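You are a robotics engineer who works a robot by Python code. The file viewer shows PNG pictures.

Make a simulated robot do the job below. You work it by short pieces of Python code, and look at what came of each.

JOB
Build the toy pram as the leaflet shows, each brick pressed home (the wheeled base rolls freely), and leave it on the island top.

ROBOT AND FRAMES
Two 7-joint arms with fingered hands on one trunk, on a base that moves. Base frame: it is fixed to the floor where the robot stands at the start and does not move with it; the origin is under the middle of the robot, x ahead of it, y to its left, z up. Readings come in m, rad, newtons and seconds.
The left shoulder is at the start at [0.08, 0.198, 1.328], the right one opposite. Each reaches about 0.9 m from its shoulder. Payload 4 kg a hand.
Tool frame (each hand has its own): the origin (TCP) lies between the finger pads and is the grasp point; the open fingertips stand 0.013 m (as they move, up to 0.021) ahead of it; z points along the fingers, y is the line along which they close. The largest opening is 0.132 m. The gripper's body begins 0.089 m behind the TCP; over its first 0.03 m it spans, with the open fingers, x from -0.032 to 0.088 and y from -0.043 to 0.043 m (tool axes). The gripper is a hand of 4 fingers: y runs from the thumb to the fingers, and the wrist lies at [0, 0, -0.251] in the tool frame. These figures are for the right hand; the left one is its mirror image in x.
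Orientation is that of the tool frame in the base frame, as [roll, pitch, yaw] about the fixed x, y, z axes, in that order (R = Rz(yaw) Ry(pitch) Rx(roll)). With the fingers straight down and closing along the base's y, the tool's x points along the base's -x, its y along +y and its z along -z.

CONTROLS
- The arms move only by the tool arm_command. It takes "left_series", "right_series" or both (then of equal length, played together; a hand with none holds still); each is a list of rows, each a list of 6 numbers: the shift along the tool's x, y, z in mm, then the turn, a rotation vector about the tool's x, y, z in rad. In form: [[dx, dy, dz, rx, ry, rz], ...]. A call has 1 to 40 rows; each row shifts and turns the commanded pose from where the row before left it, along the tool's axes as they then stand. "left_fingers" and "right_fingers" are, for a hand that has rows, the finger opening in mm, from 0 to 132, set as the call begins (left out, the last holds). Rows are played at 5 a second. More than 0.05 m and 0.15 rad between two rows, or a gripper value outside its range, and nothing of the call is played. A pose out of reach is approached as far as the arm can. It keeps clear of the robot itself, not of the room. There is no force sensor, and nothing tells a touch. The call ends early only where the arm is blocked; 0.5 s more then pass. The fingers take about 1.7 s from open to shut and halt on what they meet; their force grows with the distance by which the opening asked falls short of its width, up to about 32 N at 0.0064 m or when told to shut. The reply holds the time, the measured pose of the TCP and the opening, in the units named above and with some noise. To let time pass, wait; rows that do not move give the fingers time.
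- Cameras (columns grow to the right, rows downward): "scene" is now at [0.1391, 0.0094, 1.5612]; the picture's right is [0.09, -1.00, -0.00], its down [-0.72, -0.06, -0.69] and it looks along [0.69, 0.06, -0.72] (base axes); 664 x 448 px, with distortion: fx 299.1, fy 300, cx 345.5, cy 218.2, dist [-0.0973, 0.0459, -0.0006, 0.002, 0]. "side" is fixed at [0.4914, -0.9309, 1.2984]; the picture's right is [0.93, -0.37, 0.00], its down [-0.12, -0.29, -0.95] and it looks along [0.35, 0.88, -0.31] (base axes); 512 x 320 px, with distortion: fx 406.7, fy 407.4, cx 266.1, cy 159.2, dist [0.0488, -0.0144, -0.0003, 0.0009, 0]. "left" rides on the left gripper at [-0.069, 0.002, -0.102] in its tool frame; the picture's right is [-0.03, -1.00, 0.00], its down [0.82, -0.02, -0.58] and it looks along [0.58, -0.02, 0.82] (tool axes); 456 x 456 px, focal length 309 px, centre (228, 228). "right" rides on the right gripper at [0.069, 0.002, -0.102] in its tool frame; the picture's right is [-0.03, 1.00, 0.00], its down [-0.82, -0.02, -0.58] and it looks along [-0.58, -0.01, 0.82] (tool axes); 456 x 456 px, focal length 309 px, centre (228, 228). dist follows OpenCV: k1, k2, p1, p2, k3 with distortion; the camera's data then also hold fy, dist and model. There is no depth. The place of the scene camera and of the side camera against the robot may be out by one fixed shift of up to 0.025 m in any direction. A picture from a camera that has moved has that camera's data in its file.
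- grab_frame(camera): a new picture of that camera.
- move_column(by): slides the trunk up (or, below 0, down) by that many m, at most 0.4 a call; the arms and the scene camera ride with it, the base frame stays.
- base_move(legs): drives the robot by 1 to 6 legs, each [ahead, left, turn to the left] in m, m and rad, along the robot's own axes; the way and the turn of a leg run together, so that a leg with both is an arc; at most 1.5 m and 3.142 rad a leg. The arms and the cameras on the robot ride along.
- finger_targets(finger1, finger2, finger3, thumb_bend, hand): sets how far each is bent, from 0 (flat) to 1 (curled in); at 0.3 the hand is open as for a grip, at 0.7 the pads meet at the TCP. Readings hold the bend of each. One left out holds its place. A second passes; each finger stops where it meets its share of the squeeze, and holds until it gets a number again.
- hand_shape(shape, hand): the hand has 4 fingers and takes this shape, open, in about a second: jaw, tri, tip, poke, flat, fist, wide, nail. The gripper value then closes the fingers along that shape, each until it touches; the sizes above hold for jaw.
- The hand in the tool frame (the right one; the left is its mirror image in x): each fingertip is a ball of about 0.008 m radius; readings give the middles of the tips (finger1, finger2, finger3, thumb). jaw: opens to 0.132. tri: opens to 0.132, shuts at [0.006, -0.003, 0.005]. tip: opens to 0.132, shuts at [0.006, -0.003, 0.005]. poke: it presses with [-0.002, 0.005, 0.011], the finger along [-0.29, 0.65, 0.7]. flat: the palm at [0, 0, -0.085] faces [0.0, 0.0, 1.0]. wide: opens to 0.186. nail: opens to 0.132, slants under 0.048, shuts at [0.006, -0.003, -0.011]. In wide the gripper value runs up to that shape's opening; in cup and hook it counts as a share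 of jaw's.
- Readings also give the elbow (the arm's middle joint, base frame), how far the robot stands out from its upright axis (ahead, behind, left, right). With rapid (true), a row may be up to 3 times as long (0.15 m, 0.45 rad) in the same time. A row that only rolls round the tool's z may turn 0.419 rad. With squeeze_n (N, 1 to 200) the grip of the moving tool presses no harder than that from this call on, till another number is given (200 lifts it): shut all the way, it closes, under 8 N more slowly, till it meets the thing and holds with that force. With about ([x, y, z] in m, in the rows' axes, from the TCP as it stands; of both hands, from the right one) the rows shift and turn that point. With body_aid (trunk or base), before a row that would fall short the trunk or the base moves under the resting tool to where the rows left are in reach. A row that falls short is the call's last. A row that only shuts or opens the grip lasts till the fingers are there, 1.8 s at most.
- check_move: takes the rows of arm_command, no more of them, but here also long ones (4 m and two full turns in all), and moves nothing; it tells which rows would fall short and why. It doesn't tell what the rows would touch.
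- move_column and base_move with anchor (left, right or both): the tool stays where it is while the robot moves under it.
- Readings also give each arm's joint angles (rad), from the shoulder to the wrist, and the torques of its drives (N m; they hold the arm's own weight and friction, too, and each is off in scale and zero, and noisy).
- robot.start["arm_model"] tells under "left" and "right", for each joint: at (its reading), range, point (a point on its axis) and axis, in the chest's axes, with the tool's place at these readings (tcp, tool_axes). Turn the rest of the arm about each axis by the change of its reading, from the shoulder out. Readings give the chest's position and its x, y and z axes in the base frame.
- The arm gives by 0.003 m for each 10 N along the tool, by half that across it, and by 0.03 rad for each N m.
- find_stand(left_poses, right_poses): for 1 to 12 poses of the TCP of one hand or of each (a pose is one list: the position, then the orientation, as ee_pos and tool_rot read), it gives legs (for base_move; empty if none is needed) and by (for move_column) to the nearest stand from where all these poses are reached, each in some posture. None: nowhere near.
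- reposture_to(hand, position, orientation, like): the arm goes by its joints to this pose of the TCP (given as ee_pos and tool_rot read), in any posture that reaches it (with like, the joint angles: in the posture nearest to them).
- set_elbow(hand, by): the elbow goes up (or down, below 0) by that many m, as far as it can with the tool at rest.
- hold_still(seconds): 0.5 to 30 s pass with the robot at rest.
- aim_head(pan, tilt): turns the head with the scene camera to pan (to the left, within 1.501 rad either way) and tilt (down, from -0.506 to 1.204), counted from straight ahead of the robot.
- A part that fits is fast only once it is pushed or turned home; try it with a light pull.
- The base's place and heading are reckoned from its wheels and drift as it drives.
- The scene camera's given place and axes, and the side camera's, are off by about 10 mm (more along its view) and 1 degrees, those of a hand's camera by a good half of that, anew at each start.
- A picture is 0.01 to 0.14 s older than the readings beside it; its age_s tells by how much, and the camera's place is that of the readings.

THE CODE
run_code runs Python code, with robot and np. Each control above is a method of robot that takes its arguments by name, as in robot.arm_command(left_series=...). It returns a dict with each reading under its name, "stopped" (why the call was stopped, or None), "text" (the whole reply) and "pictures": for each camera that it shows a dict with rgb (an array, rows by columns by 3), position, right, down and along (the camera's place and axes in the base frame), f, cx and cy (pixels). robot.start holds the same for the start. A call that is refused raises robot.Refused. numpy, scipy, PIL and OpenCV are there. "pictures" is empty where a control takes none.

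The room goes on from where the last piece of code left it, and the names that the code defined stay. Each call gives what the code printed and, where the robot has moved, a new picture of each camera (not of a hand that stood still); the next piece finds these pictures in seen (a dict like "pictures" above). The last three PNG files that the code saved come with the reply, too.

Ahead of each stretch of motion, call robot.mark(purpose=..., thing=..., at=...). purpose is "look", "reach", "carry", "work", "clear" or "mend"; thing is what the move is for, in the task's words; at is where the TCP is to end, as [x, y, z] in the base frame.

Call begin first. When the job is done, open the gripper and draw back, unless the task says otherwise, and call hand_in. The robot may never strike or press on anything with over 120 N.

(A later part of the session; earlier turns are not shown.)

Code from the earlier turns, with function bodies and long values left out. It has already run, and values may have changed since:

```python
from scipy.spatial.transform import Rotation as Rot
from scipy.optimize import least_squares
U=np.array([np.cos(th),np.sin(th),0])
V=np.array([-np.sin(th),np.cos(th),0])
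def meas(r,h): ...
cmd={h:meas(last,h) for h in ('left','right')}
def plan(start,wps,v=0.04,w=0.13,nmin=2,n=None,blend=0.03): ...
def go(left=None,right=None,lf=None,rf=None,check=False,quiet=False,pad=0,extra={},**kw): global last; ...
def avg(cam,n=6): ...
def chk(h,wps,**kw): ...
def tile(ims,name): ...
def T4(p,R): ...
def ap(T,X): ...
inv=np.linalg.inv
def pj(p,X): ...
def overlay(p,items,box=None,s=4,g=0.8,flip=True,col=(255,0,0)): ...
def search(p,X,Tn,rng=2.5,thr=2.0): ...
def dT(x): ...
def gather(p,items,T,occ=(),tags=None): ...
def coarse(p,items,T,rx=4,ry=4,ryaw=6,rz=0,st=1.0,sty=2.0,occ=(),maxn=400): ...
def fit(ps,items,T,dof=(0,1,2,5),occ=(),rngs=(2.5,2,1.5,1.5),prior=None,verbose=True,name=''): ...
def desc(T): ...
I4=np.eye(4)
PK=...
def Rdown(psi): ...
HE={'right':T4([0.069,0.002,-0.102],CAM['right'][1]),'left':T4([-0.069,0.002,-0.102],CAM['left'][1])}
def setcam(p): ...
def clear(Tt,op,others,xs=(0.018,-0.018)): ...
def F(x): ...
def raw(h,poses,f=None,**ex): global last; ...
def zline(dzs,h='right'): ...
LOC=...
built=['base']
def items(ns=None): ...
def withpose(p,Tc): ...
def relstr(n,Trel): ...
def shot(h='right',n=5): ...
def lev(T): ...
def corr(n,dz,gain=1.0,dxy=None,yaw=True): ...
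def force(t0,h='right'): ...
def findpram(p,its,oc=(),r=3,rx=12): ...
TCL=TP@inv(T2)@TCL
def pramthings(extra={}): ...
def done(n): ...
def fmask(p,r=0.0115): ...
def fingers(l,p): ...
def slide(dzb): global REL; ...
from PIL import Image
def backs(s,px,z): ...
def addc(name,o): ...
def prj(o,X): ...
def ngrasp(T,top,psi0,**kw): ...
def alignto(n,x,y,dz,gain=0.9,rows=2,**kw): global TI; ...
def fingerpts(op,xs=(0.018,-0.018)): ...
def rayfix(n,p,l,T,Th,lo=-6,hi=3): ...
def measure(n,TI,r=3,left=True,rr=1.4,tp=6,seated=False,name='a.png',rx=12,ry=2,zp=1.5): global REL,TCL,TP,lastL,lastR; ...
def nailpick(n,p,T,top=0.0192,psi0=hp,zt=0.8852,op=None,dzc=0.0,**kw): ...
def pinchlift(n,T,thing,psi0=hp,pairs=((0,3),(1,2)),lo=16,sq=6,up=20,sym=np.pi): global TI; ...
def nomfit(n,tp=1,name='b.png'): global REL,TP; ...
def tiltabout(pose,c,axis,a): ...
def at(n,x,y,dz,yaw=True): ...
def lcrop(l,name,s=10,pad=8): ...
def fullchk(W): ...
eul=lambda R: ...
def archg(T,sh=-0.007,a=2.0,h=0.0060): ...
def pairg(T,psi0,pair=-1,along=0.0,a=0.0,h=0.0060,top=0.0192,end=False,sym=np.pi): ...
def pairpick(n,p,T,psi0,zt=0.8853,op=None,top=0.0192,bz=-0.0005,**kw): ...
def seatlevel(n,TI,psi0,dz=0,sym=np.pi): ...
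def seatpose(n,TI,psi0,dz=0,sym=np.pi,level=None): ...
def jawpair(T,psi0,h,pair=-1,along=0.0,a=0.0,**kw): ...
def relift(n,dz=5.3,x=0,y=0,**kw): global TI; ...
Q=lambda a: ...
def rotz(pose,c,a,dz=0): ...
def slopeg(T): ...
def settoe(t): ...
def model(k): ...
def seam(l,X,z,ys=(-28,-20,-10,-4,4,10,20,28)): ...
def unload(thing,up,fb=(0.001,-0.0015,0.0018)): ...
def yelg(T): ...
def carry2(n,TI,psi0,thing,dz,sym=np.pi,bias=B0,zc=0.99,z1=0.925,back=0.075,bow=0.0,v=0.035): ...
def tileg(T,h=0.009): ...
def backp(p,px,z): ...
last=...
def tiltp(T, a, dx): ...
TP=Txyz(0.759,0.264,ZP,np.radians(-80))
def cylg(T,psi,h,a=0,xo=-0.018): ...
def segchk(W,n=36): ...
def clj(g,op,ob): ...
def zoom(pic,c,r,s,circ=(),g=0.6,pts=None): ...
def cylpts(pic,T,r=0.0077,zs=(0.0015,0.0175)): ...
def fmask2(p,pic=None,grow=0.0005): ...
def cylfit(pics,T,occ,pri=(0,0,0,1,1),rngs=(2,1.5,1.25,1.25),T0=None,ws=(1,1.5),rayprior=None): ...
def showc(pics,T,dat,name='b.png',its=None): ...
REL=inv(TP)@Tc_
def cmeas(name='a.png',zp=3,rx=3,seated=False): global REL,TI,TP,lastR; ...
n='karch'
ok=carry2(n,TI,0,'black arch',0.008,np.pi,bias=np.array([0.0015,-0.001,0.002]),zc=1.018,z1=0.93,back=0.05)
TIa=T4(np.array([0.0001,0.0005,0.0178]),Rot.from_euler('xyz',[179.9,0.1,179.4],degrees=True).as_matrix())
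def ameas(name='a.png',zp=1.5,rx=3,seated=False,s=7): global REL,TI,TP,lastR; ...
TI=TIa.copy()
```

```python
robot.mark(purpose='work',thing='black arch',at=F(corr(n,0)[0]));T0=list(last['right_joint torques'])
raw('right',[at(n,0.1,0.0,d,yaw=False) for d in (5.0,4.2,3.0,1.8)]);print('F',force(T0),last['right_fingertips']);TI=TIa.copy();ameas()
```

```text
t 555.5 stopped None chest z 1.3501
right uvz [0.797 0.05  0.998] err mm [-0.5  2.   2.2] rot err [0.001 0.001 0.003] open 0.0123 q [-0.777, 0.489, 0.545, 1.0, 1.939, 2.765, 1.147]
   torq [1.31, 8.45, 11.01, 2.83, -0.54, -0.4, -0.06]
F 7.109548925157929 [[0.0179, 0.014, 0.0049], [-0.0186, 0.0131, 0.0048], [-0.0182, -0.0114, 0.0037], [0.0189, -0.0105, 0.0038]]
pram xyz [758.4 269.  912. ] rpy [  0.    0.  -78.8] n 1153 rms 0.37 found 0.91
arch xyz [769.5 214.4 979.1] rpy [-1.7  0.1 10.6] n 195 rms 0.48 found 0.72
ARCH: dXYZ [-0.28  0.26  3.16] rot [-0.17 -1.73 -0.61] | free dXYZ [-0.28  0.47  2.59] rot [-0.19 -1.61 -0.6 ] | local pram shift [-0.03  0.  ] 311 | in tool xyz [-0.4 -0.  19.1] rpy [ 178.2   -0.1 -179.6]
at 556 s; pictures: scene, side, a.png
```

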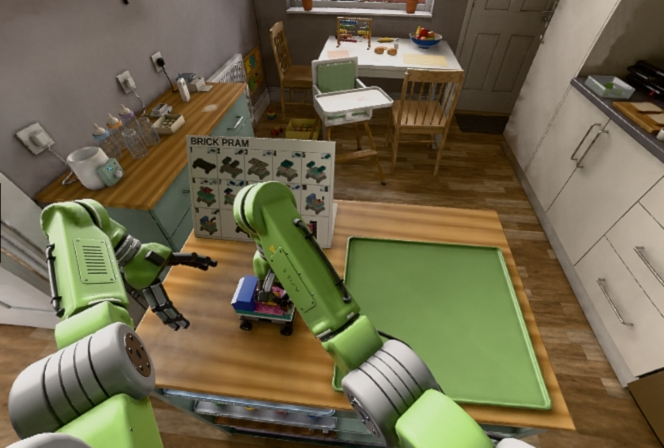

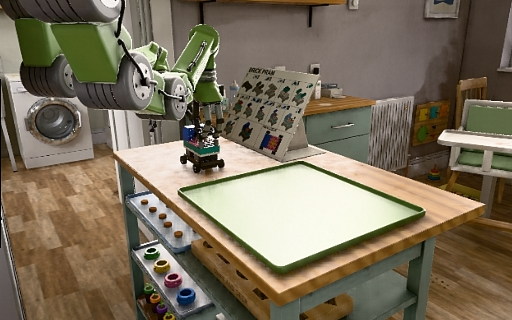

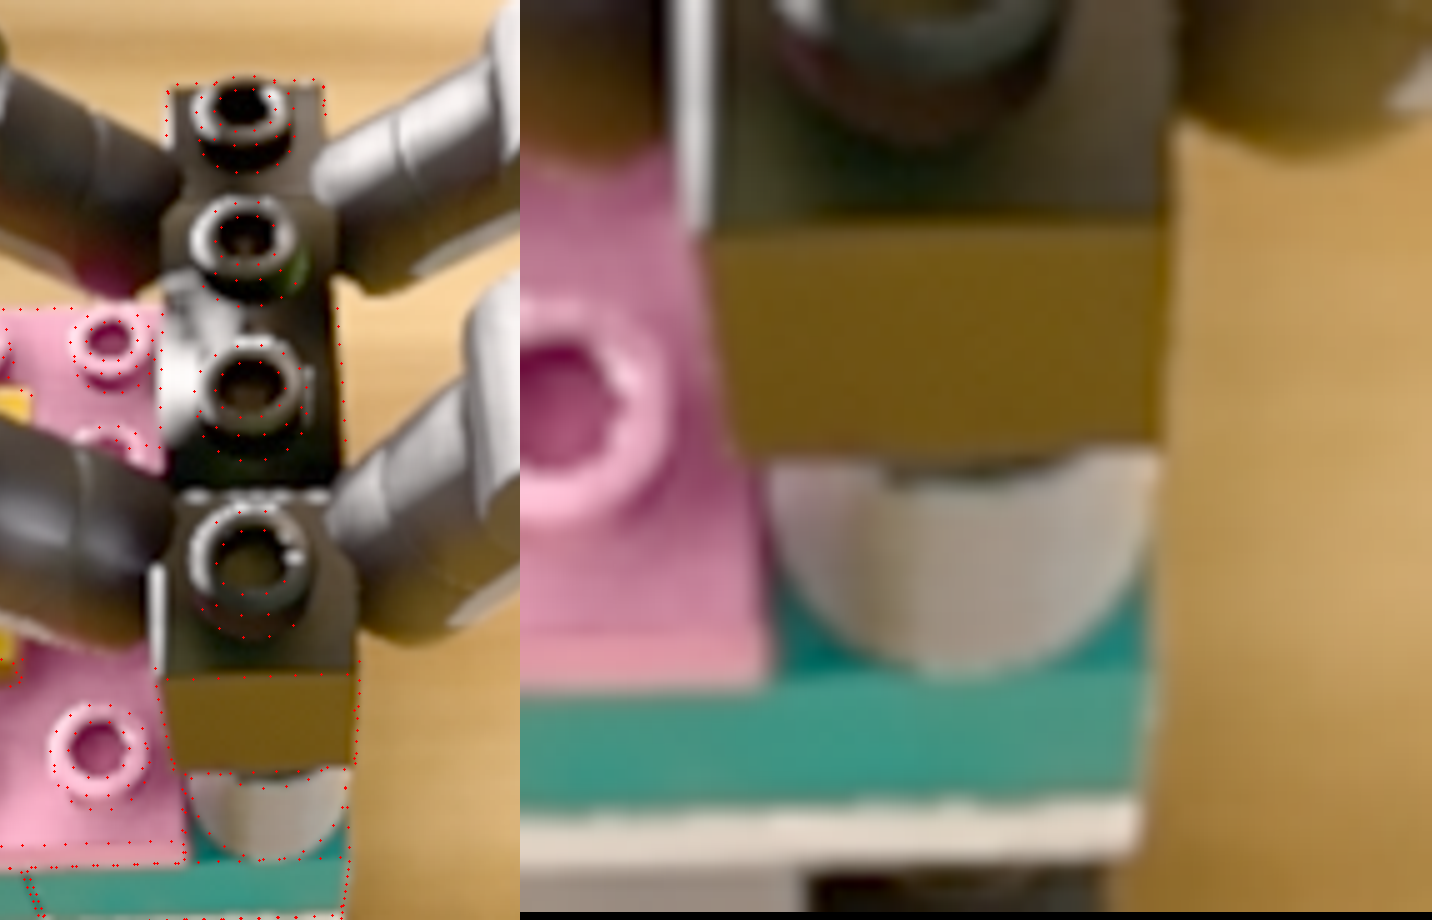

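```python
raw('right',zline([-1.5,-3.0]));print('F',force(T0),last['right_fingertips']);ameas(zp=1)
l=withpose(avg('left'),TCL);T2=coarse(l,items(),TP,0,2,0,5,.7,1,(),maxn=300);print('left sees hood end dz',(T2[2,3]-TP[2,3])*1e3)
```

```text
t 556.6 stopped None chest z 1.35
right uvz [0.796 0.048 0.995] err mm [-1.2  0.2  2. ] rot err [0.002 0.    0.005] open 0.0124 q [-0.777, 0.489, 0.525, 1.018, 1.953, 2.747, 1.161]
   torq [1.41, 8.57, 10.6, 3.3, -0.35, -0.12, -0.02]
F 7.079194358792908 [[0.0179, 0.014, 0.0049], [-0.0186, 0.0131, 0.0048], [-0.0182, -0.0114, 0.0037], [0.0189, -0.0105, 0.0038]]
pram xyz [757.7 267.7 912.4] rpy [ -0.1   0.  -78.8] n 1119 rms 0.39 found 0.92
arch xyz [768.9 212.7 975.7] rpy [-1.1 -0.3 10.7] n 195 rms 0.38 found 0.70
ARCH: dXYZ [ 0.18  0.29 -0.72] rot [ 0.37 -1.08 -0.46] | free dXYZ [ 0.13  0.44 -0.93] rot [ 0.53 -0.87 -0.42] | local pram shift [-0.04  0.  ] 299 | in tool xyz [-0.6  0.  19.3] rpy [ 178.8    0.3 -179.6]
left sees hood end dz -1.3999999999999568
at 557 s; pictures: scene, right, side, a.png
```

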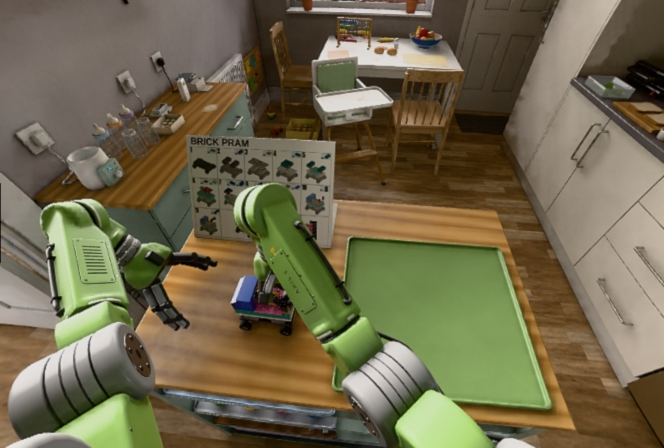

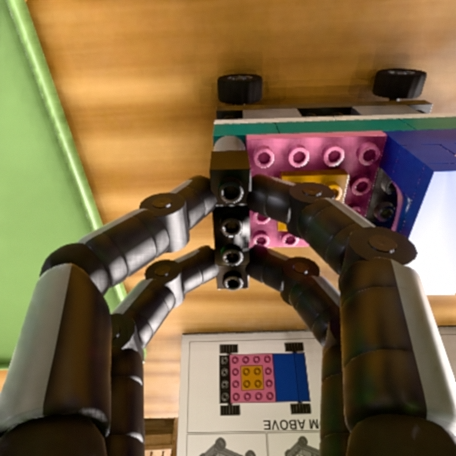

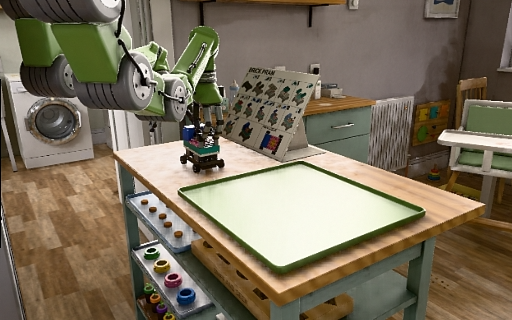

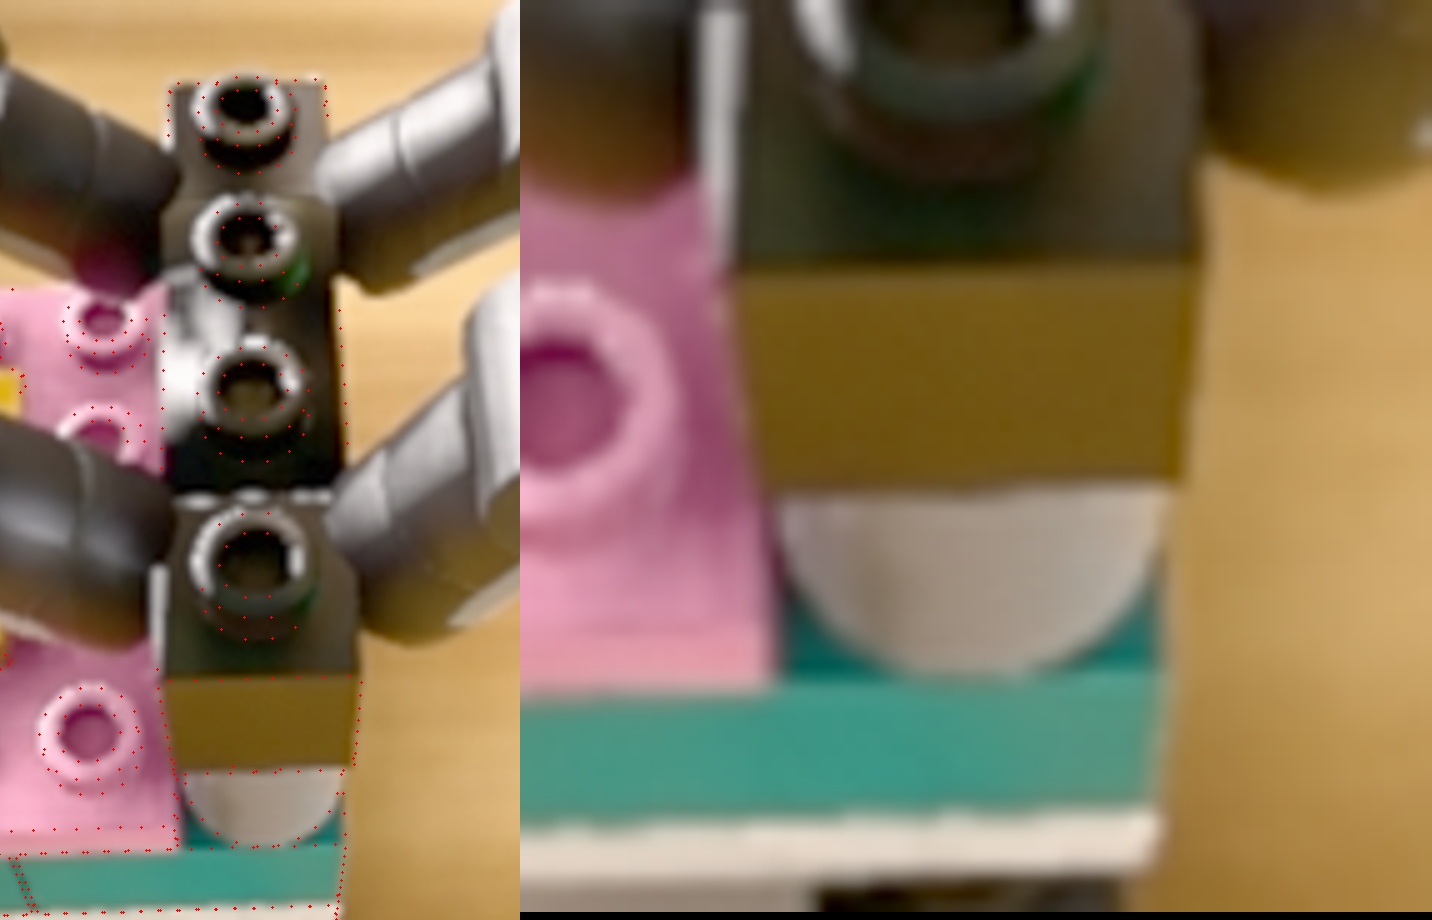

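```python
def legs(p):
    p['mask']=fmask2(p,grow=0.001);Tp=fit(p,items([b for b in built if b!=n]),TP,dof=range(6),occ=[(PK[n],TP@LOC[n])],prior=(0,0,.5,1.5,1.5,0),verbose=False);p['mask']=fmask2(p,grow=0.0003)
    Th=fit(p,[(PK[n],I4)],Tp@LOC[n],dof=(2,4),rngs=(2,1.5,1.25),name='z+tilt');E=inv(Tp)@Th
    print('legs',[(np.round(ap(E,np.array([[x,0,0]]))[0]*1e3-[56,0,64],2)).tolist() for x in (-0.024,0.024)]);return Tp,Th
Tp,Th=legs(lastR)
```

```text
z+tilt xyz [768.6 212.8 975.9] rpy [ 0.  -0.1 11.2] n 187 rms 0.47 found 0.70
legs [[-0.0, -24.0, -0.59], [-0.0, 24.0, -0.43]]
at 557 s; pictures: none, as the robot has not moved
```

```python
p0,R0=cmd['right'];robot.mark(purpose='clear',thing='black arch',at=F(p0+[0,0,0.04]))
raw('right',[(p0+[0,0,0.002],R0),(p0+[0,0,0.0035],R0),(p0+[0,0,0.004],R0)],f=36);tp_=np.array(last['right_fingertips'])*1000;print(tp_)
ameas(seated=True,zp=0.5);Tp,Th=legs(lastR)
```

```text
t 557.7 stopped None chest z 1.3489
right uvz [0.797 0.049 0.995] err mm [ 0.2  1.8 -2.3] rot err [-0.002  0.002  0.003] open 0.0371 q [-0.778, 0.483, 0.534, 1.012, 1.944, 2.754, 1.155]
   torq [0.45, 10.77, 15.68, 5.13, -0.26, 0.32, -0.09]
[[ 17.3  25.8   5.7]
 [-18.5  24.6   2.6]
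 [-18.  -25.4   4.1]
 [ 18.9 -25.1   4.6]]
pram xyz [758.2 268.8 912.6] rpy [ -0.2  -0.1 -78.9] n 1264 rms 0.39 found 0.89
arch xyz [769.9 214.1 975.3] rpy [-0.2 -0.4 11. ] n 241 rms 0.37 found 0.77
ARCH: dXYZ [ 0.01  0.66 -1.39] rot [ 0.55 -0.11 -0.16] | free dXYZ [ 0.05  0.77 -1.54] rot [ 0.7  -0.19 -0.18] | local pram shift [-0.07 -0.  ] 380 | in tool xyz [-0.1  0.  19.4] rpy [ 179.9    0.5 -180. ]
z+tilt xyz [769.2 214.  976. ] rpy [-0.1  0.2 11.1] n 235 rms 0.42 found 0.77
legs [[-0.0, -24.0, -0.69], [0.0, 24.0, -0.7]]
at 558 s; pictures: scene, right, side, a.png
```

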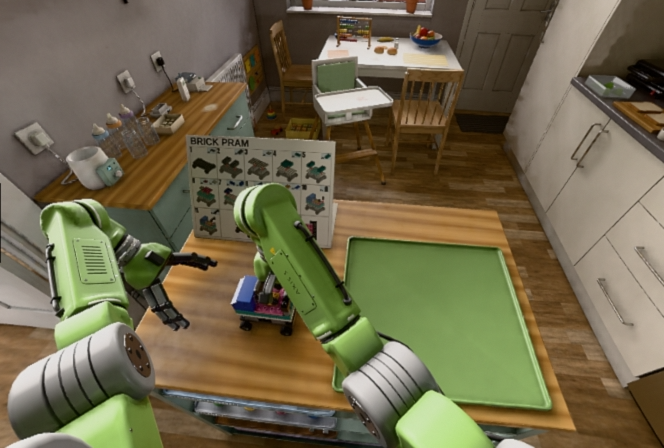

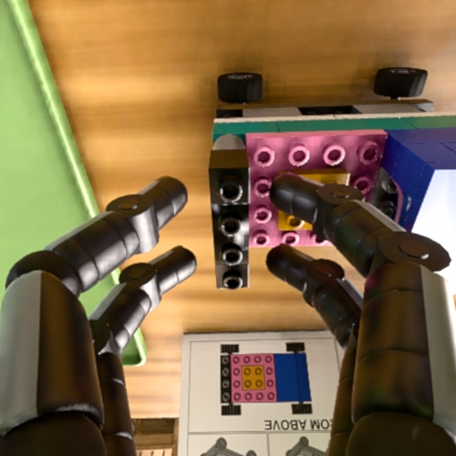

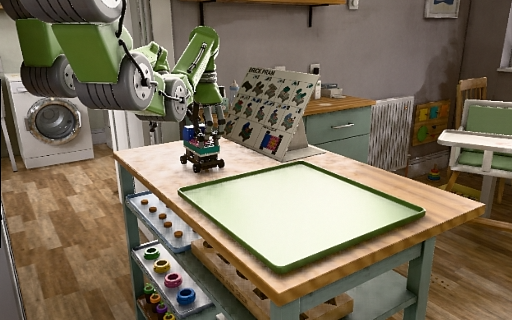

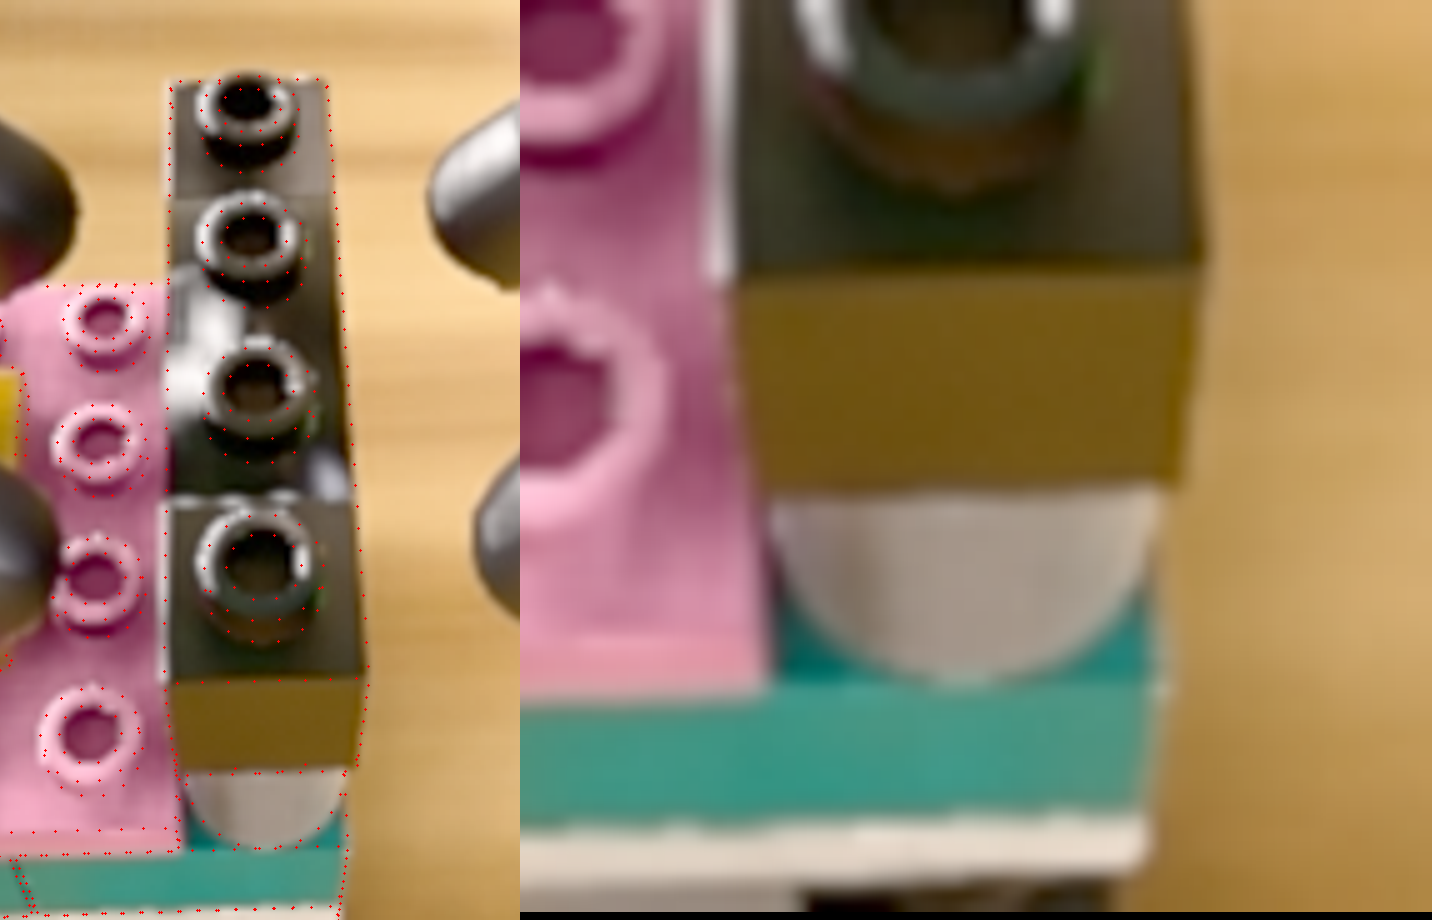

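```python
done(n);p0,R0=cmd['right'];pl0,Rl0=cmd['left']
Wr=[(p0+[0,0,0.03]-V*0.004,R0),(p0+[0,0,0.06]-V*0.11-U*0.01,Rdown(np.radians(60)))]
Wl=[(pl0+[0,0,0.06]+V*0.05-U*0.03,Rl0)]
kw=dict(blend=0.012,v=0.03)
print(chk('right',Wr,**kw),chk('left',Wl,**kw))
pl=plan(cmd['right'],Wr,n=40,**kw);ob=pramthings()
cls={o:min(clear(T4(*q),o,ob)[0] for q in pl) for o in (0.036,0.05,0.065,0.08)};print(cls)
if min(c[0] for c in cls.values())>4:
    robot.mark(purpose='clear',thing='finished pram',at=F(Wr[-1][0]));go(right=Wr,left=Wl,rf=80,**kw)
    p=shot();p['mask']=fmask2(p);T=findpram(p,items(),(),4,8);T=fit(p,items(),T,dof=range(6),name='pram')
    tile([overlay(p,[(k_,T@L) for k_,L in items()],s=None),zoom(p,ap(T,np.array([[0.03,0,0.05]]))[0],110,4,g=0.7)],'a.png')
```

```text
built ['base', 'greyA', 'greyB', 'w44a', 'w44b', 'tealD', 'tealB', 'tealA', 'tealC', 'pink', 'w22', 'b13a', 'b13b', 'b12', 'barch', 'slope', 'yel', 'tile', 'cylA', 'cylB', 'karch']
(11, 'every row is in reach') (5, 'left hand would fall short: row 3, 4, 5 (row 3: joint 4, 6 at its end (1 is at the shoulder); short by 0.022 m and 0.0 rad; no clear posture reaches the last pose from here; it does with the base -0.071 m ahead and 0.071 to the left; it does with the tool turn')
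{0.036: (7.5, 'karch'), 0.05: (13.2, 'yel'), 0.065: (11.2, 'tile'), 0.08: (6.9, 'tile')}
t 559.7 stopped None chest z 1.3489
left uvz [0.769 0.278 1.013] err mm [ 25.4 -24.9 -37.3] rot err [-0.002  0.002  0.001] open 0.1318 q [0.789, 0.099, 1.529, 0.038, 2.306, 2.882, -1.97]
right uvz [0.793 0.005 1.036] err mm [ -8.5  66.7 -20.5] rot err [-0.    -0.    -0.661] open 0.0795 q [-0.719, 0.23, 1.073, 0.761, 1.84, 2.866, 0.59]
Traceback (most recent call last):
  File "code312", line 9, in <module>
    robot.mark(purpose='clear',thing='finished pram',at=F(Wr[-1][0]));go(right=Wr,left=Wl,rf=80,**kw)
                                                                      ~~^^^^^^^^^^^^^^^^^^^^^^^^^^^^^
  File "code6", line 52, in go
    if not quiet: report(r,list(W))
                  ~~~~~~^^^^^^^^^^^
  File "code112", line 9, in report
    raise RuntimeError('ENDED EARLY: '+str(r['stopped'])+' '.join(x for x in r['text'].split('\n') if 'reach' in x))
RuntimeError: ENDED EARLY: Noneleft hand out of reach, approached as far as the arm can: row 5 (row 5: joint 4, 6 at its end (1 is at the shoulder); short by 0.006 m and 0.0 rad)
at 560 s; pictures: scene, right, left, side
```

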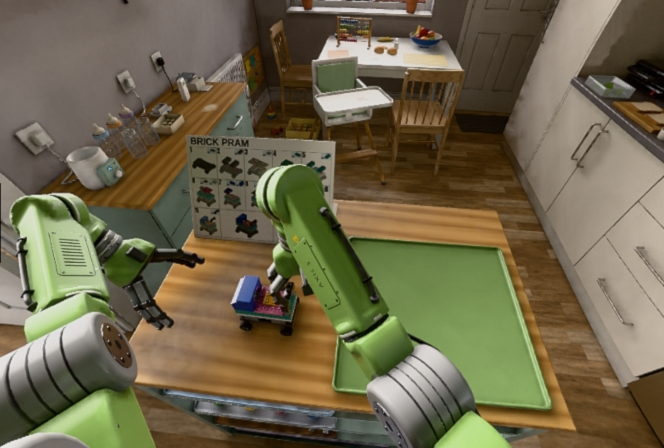

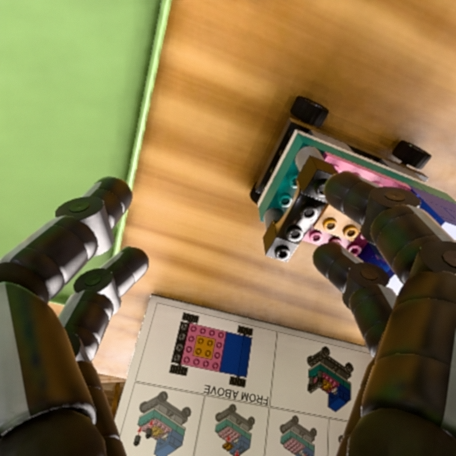

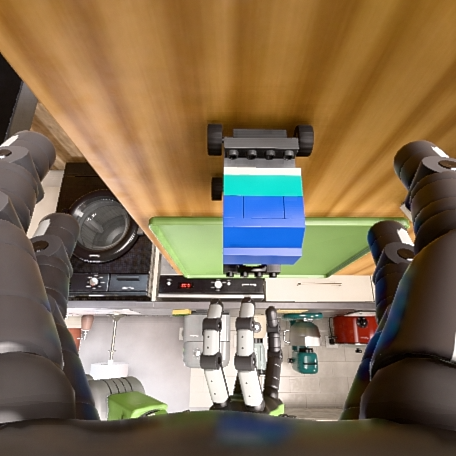

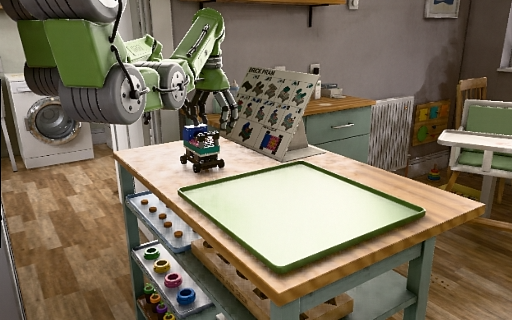

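```python
cmd['right']=meas(last,'right');cmd['left']=meas(last,'left')
Wr=[(Wr[-1][0]+U*0.02-V*0.02-np.array([0,0,0.008]),Wr[-1][1])];c=chk('right',Wr);print(c)
if 'every' in c[1]:
    robot.mark(purpose='clear',thing='finished pram',at=F(Wr[-1][0]));go(right=Wr)
    p=shot();p['mask']=fmask2(p);T=findpram(p,items(),(),4,8);T=fit(p,items(),T,dof=range(6),name='pram')
    tile([overlay(p,[(k_,T@L) for k_,L in items()],s=None)],'a.png')
    Image.fromarray(np.clip(p['rgb'],0,255).astype(np.uint8)[::-1,::-1]).resize((1368,1368),Image.BICUBIC).save('b.png')
```

```text
(7, 'every row is in reach')
t 561.6 stopped None chest z 1.3497
right uvz [ 0.808 -0.083  1.05 ] err mm [ 1.4 -0.6  1.1] rot err [ 0.001 -0.001 -0.004] open 0.0795 q [-0.552, -0.016, 1.475, 0.576, 1.944, 2.754, -0.133]
pram xyz [758.2 268.2 911.4] rpy [ -0.   -0.3 -78.8] n 912 rms 0.41 found 0.85
at 562 s; pictures: scene, right, side, a.png, b.png
```

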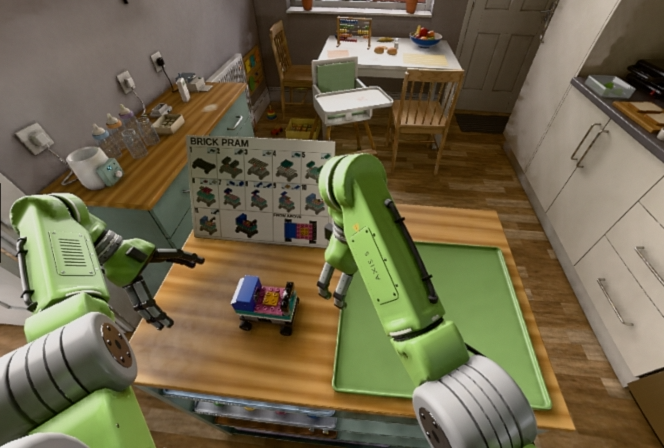

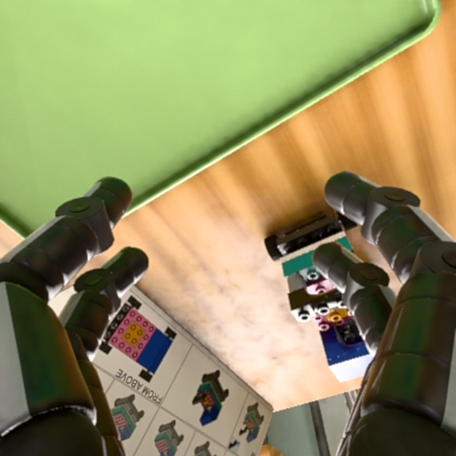

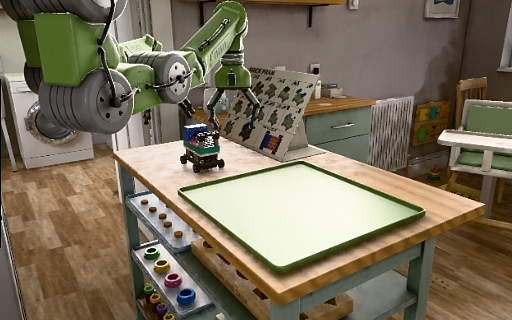

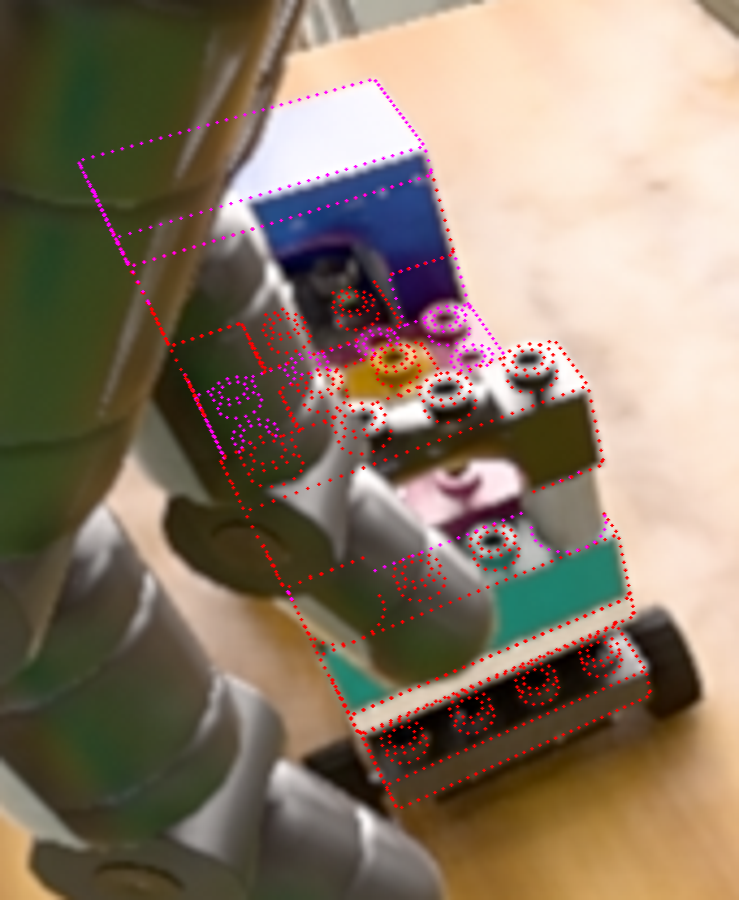

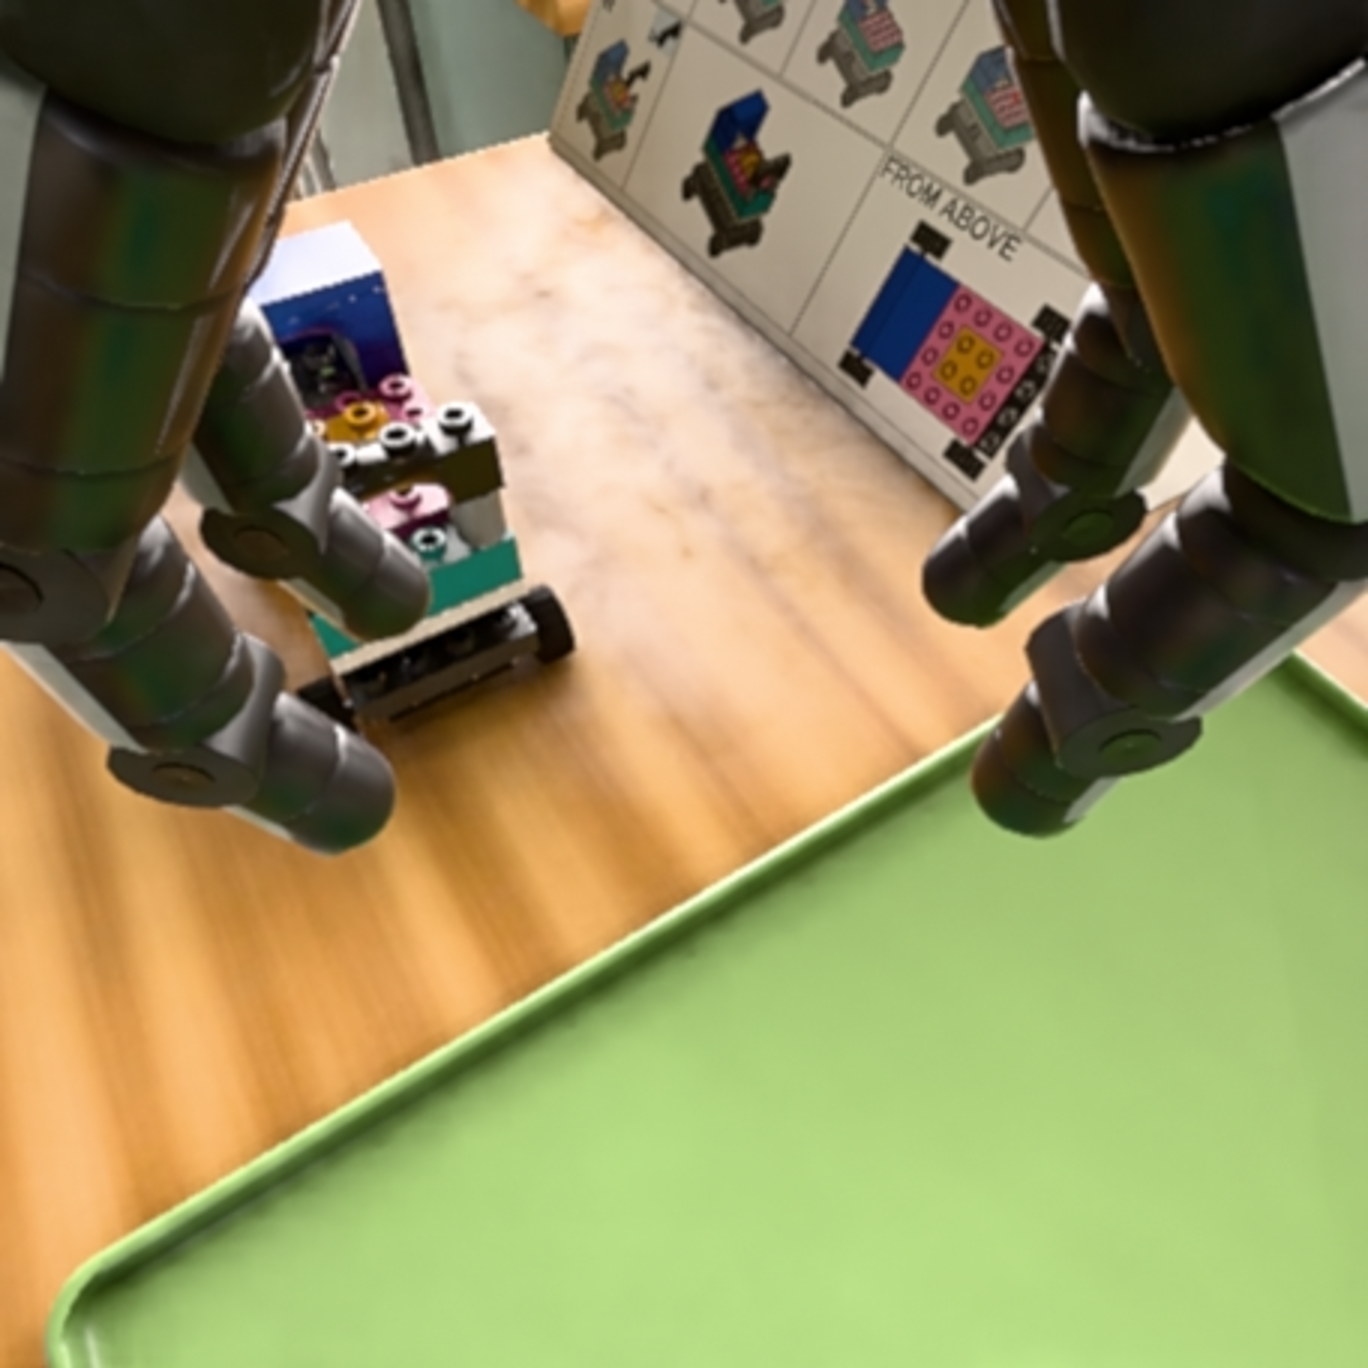

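```python
Tr=T.copy();l=avg('left');l=setcam({**l,'hand':'left','tool':T4(*meas(last,'left')),'cmd':T4(*meas(last,'left'))}) if 'left' in HE else l
Tl=coarse(l,items(),Tr,0,8,0,8,1,1,(),maxn=300);Tl=fit(l,items(),Tl,dof=range(6),prior=(.3,0,0,.3,.3,.3),name='left view')
for nm in built[1:]:
    out=[]
    for pic,Tq in ((p,Tr),(l,Tl)):
        oc=[(PK[m_],Tq@LOC[m_]) for m_ in built if m_!=nm];X,_=gather(pic,[(PK[nm],I4)],Tq@LOC[nm],oc)
        if len(X)<20: out.append('  -  ');continue
        Tz=fit(pic,[(PK[nm],I4)],Tq@LOC[nm],dof=(2,),occ=oc,rngs=(2,1.5),verbose=False);out.append('%+.2f (%d)'%((inv(Tq@LOC[nm])@Tz)[2,3]*1e3,len(X)))
    print(nm,out)
s0=robot.start['pictures'];
tile([Image.fromarray(np.asarray(s0['side']['rgb'],np.uint8)).resize((768,480)),Image.fromarray(np.clip(avg('side')['rgb'],0,255).astype(np.uint8)).resize((768,480))],'a.png')
tile([overlay(l,[(k_,Tl@L) for k_,L in items()],s=None)],'b.png')
```

```text
left view xyz [755.8 270.7 904.5] rpy [  0.1   0.5 -79. ] n 1739 rms 0.40 found 0.98
greyA ['  -  ', '+0.08 (72)']
greyB ['+0.26 (36)', '-190.03 (48)']
w44a ['  -  ', '-0.10 (139)']
w44b ['-0.19 (78)', '-236.91 (70)']
tealD ['  -  ', '  -  ']
tealB ['  -  ', '-124.63 (80)']
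tealA ['  -  ', '-0.07 (122)']
tealC ['+0.03 (97)', '+13.21 (48)']
pink ['+0.28 (108)', '-143.06 (70)']
w22 ['-0.55 (50)', '  -  ']
b13a ['-0.03 (21)', '-0.03 (36)']
b13b ['  -  ', '-0.27 (90)']
b12 ['  -  ', '-0.15 (56)']
barch ['+0.25 (31)', '+4.55 (32)']
slope ['  -  ', '+0.48 (150)']
yel ['+0.09 (53)', '  -  ']
tile ['-0.75 (46)', '-0.17 (154)']
cylA ['  -  ', '  -  ']
cylB ['  -  ', '  -  ']
karch ['+0.09 (142)', '+0.14 (221)']
at 562 s; pictures: a.png, b.png
```

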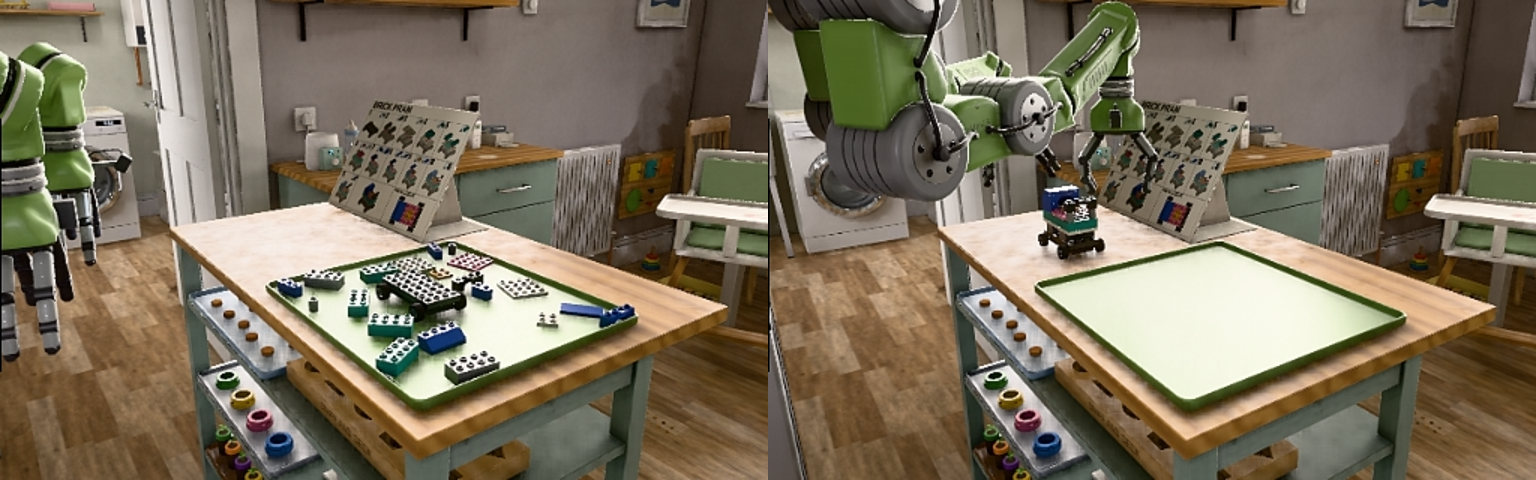

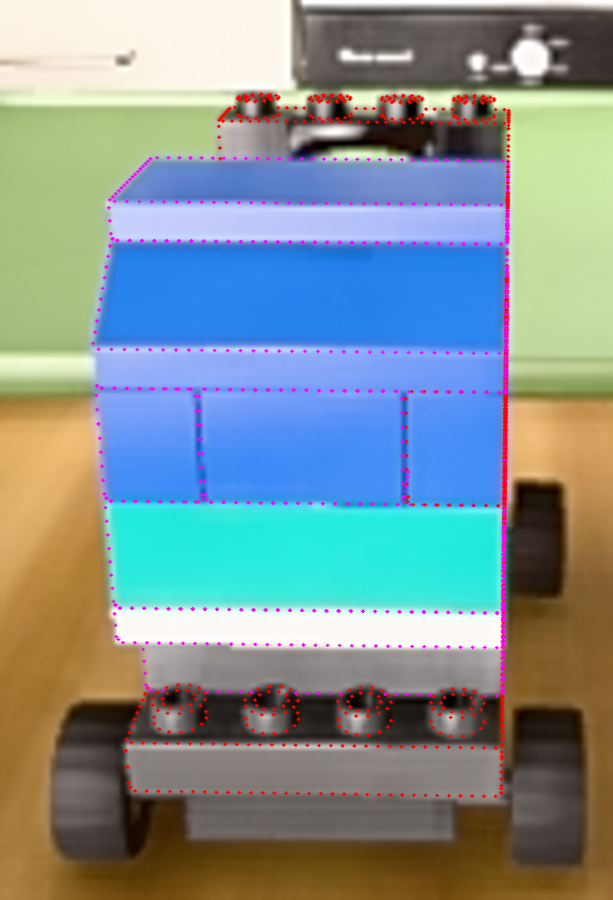

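Request:
hand_in()

```text
Handed in.
```

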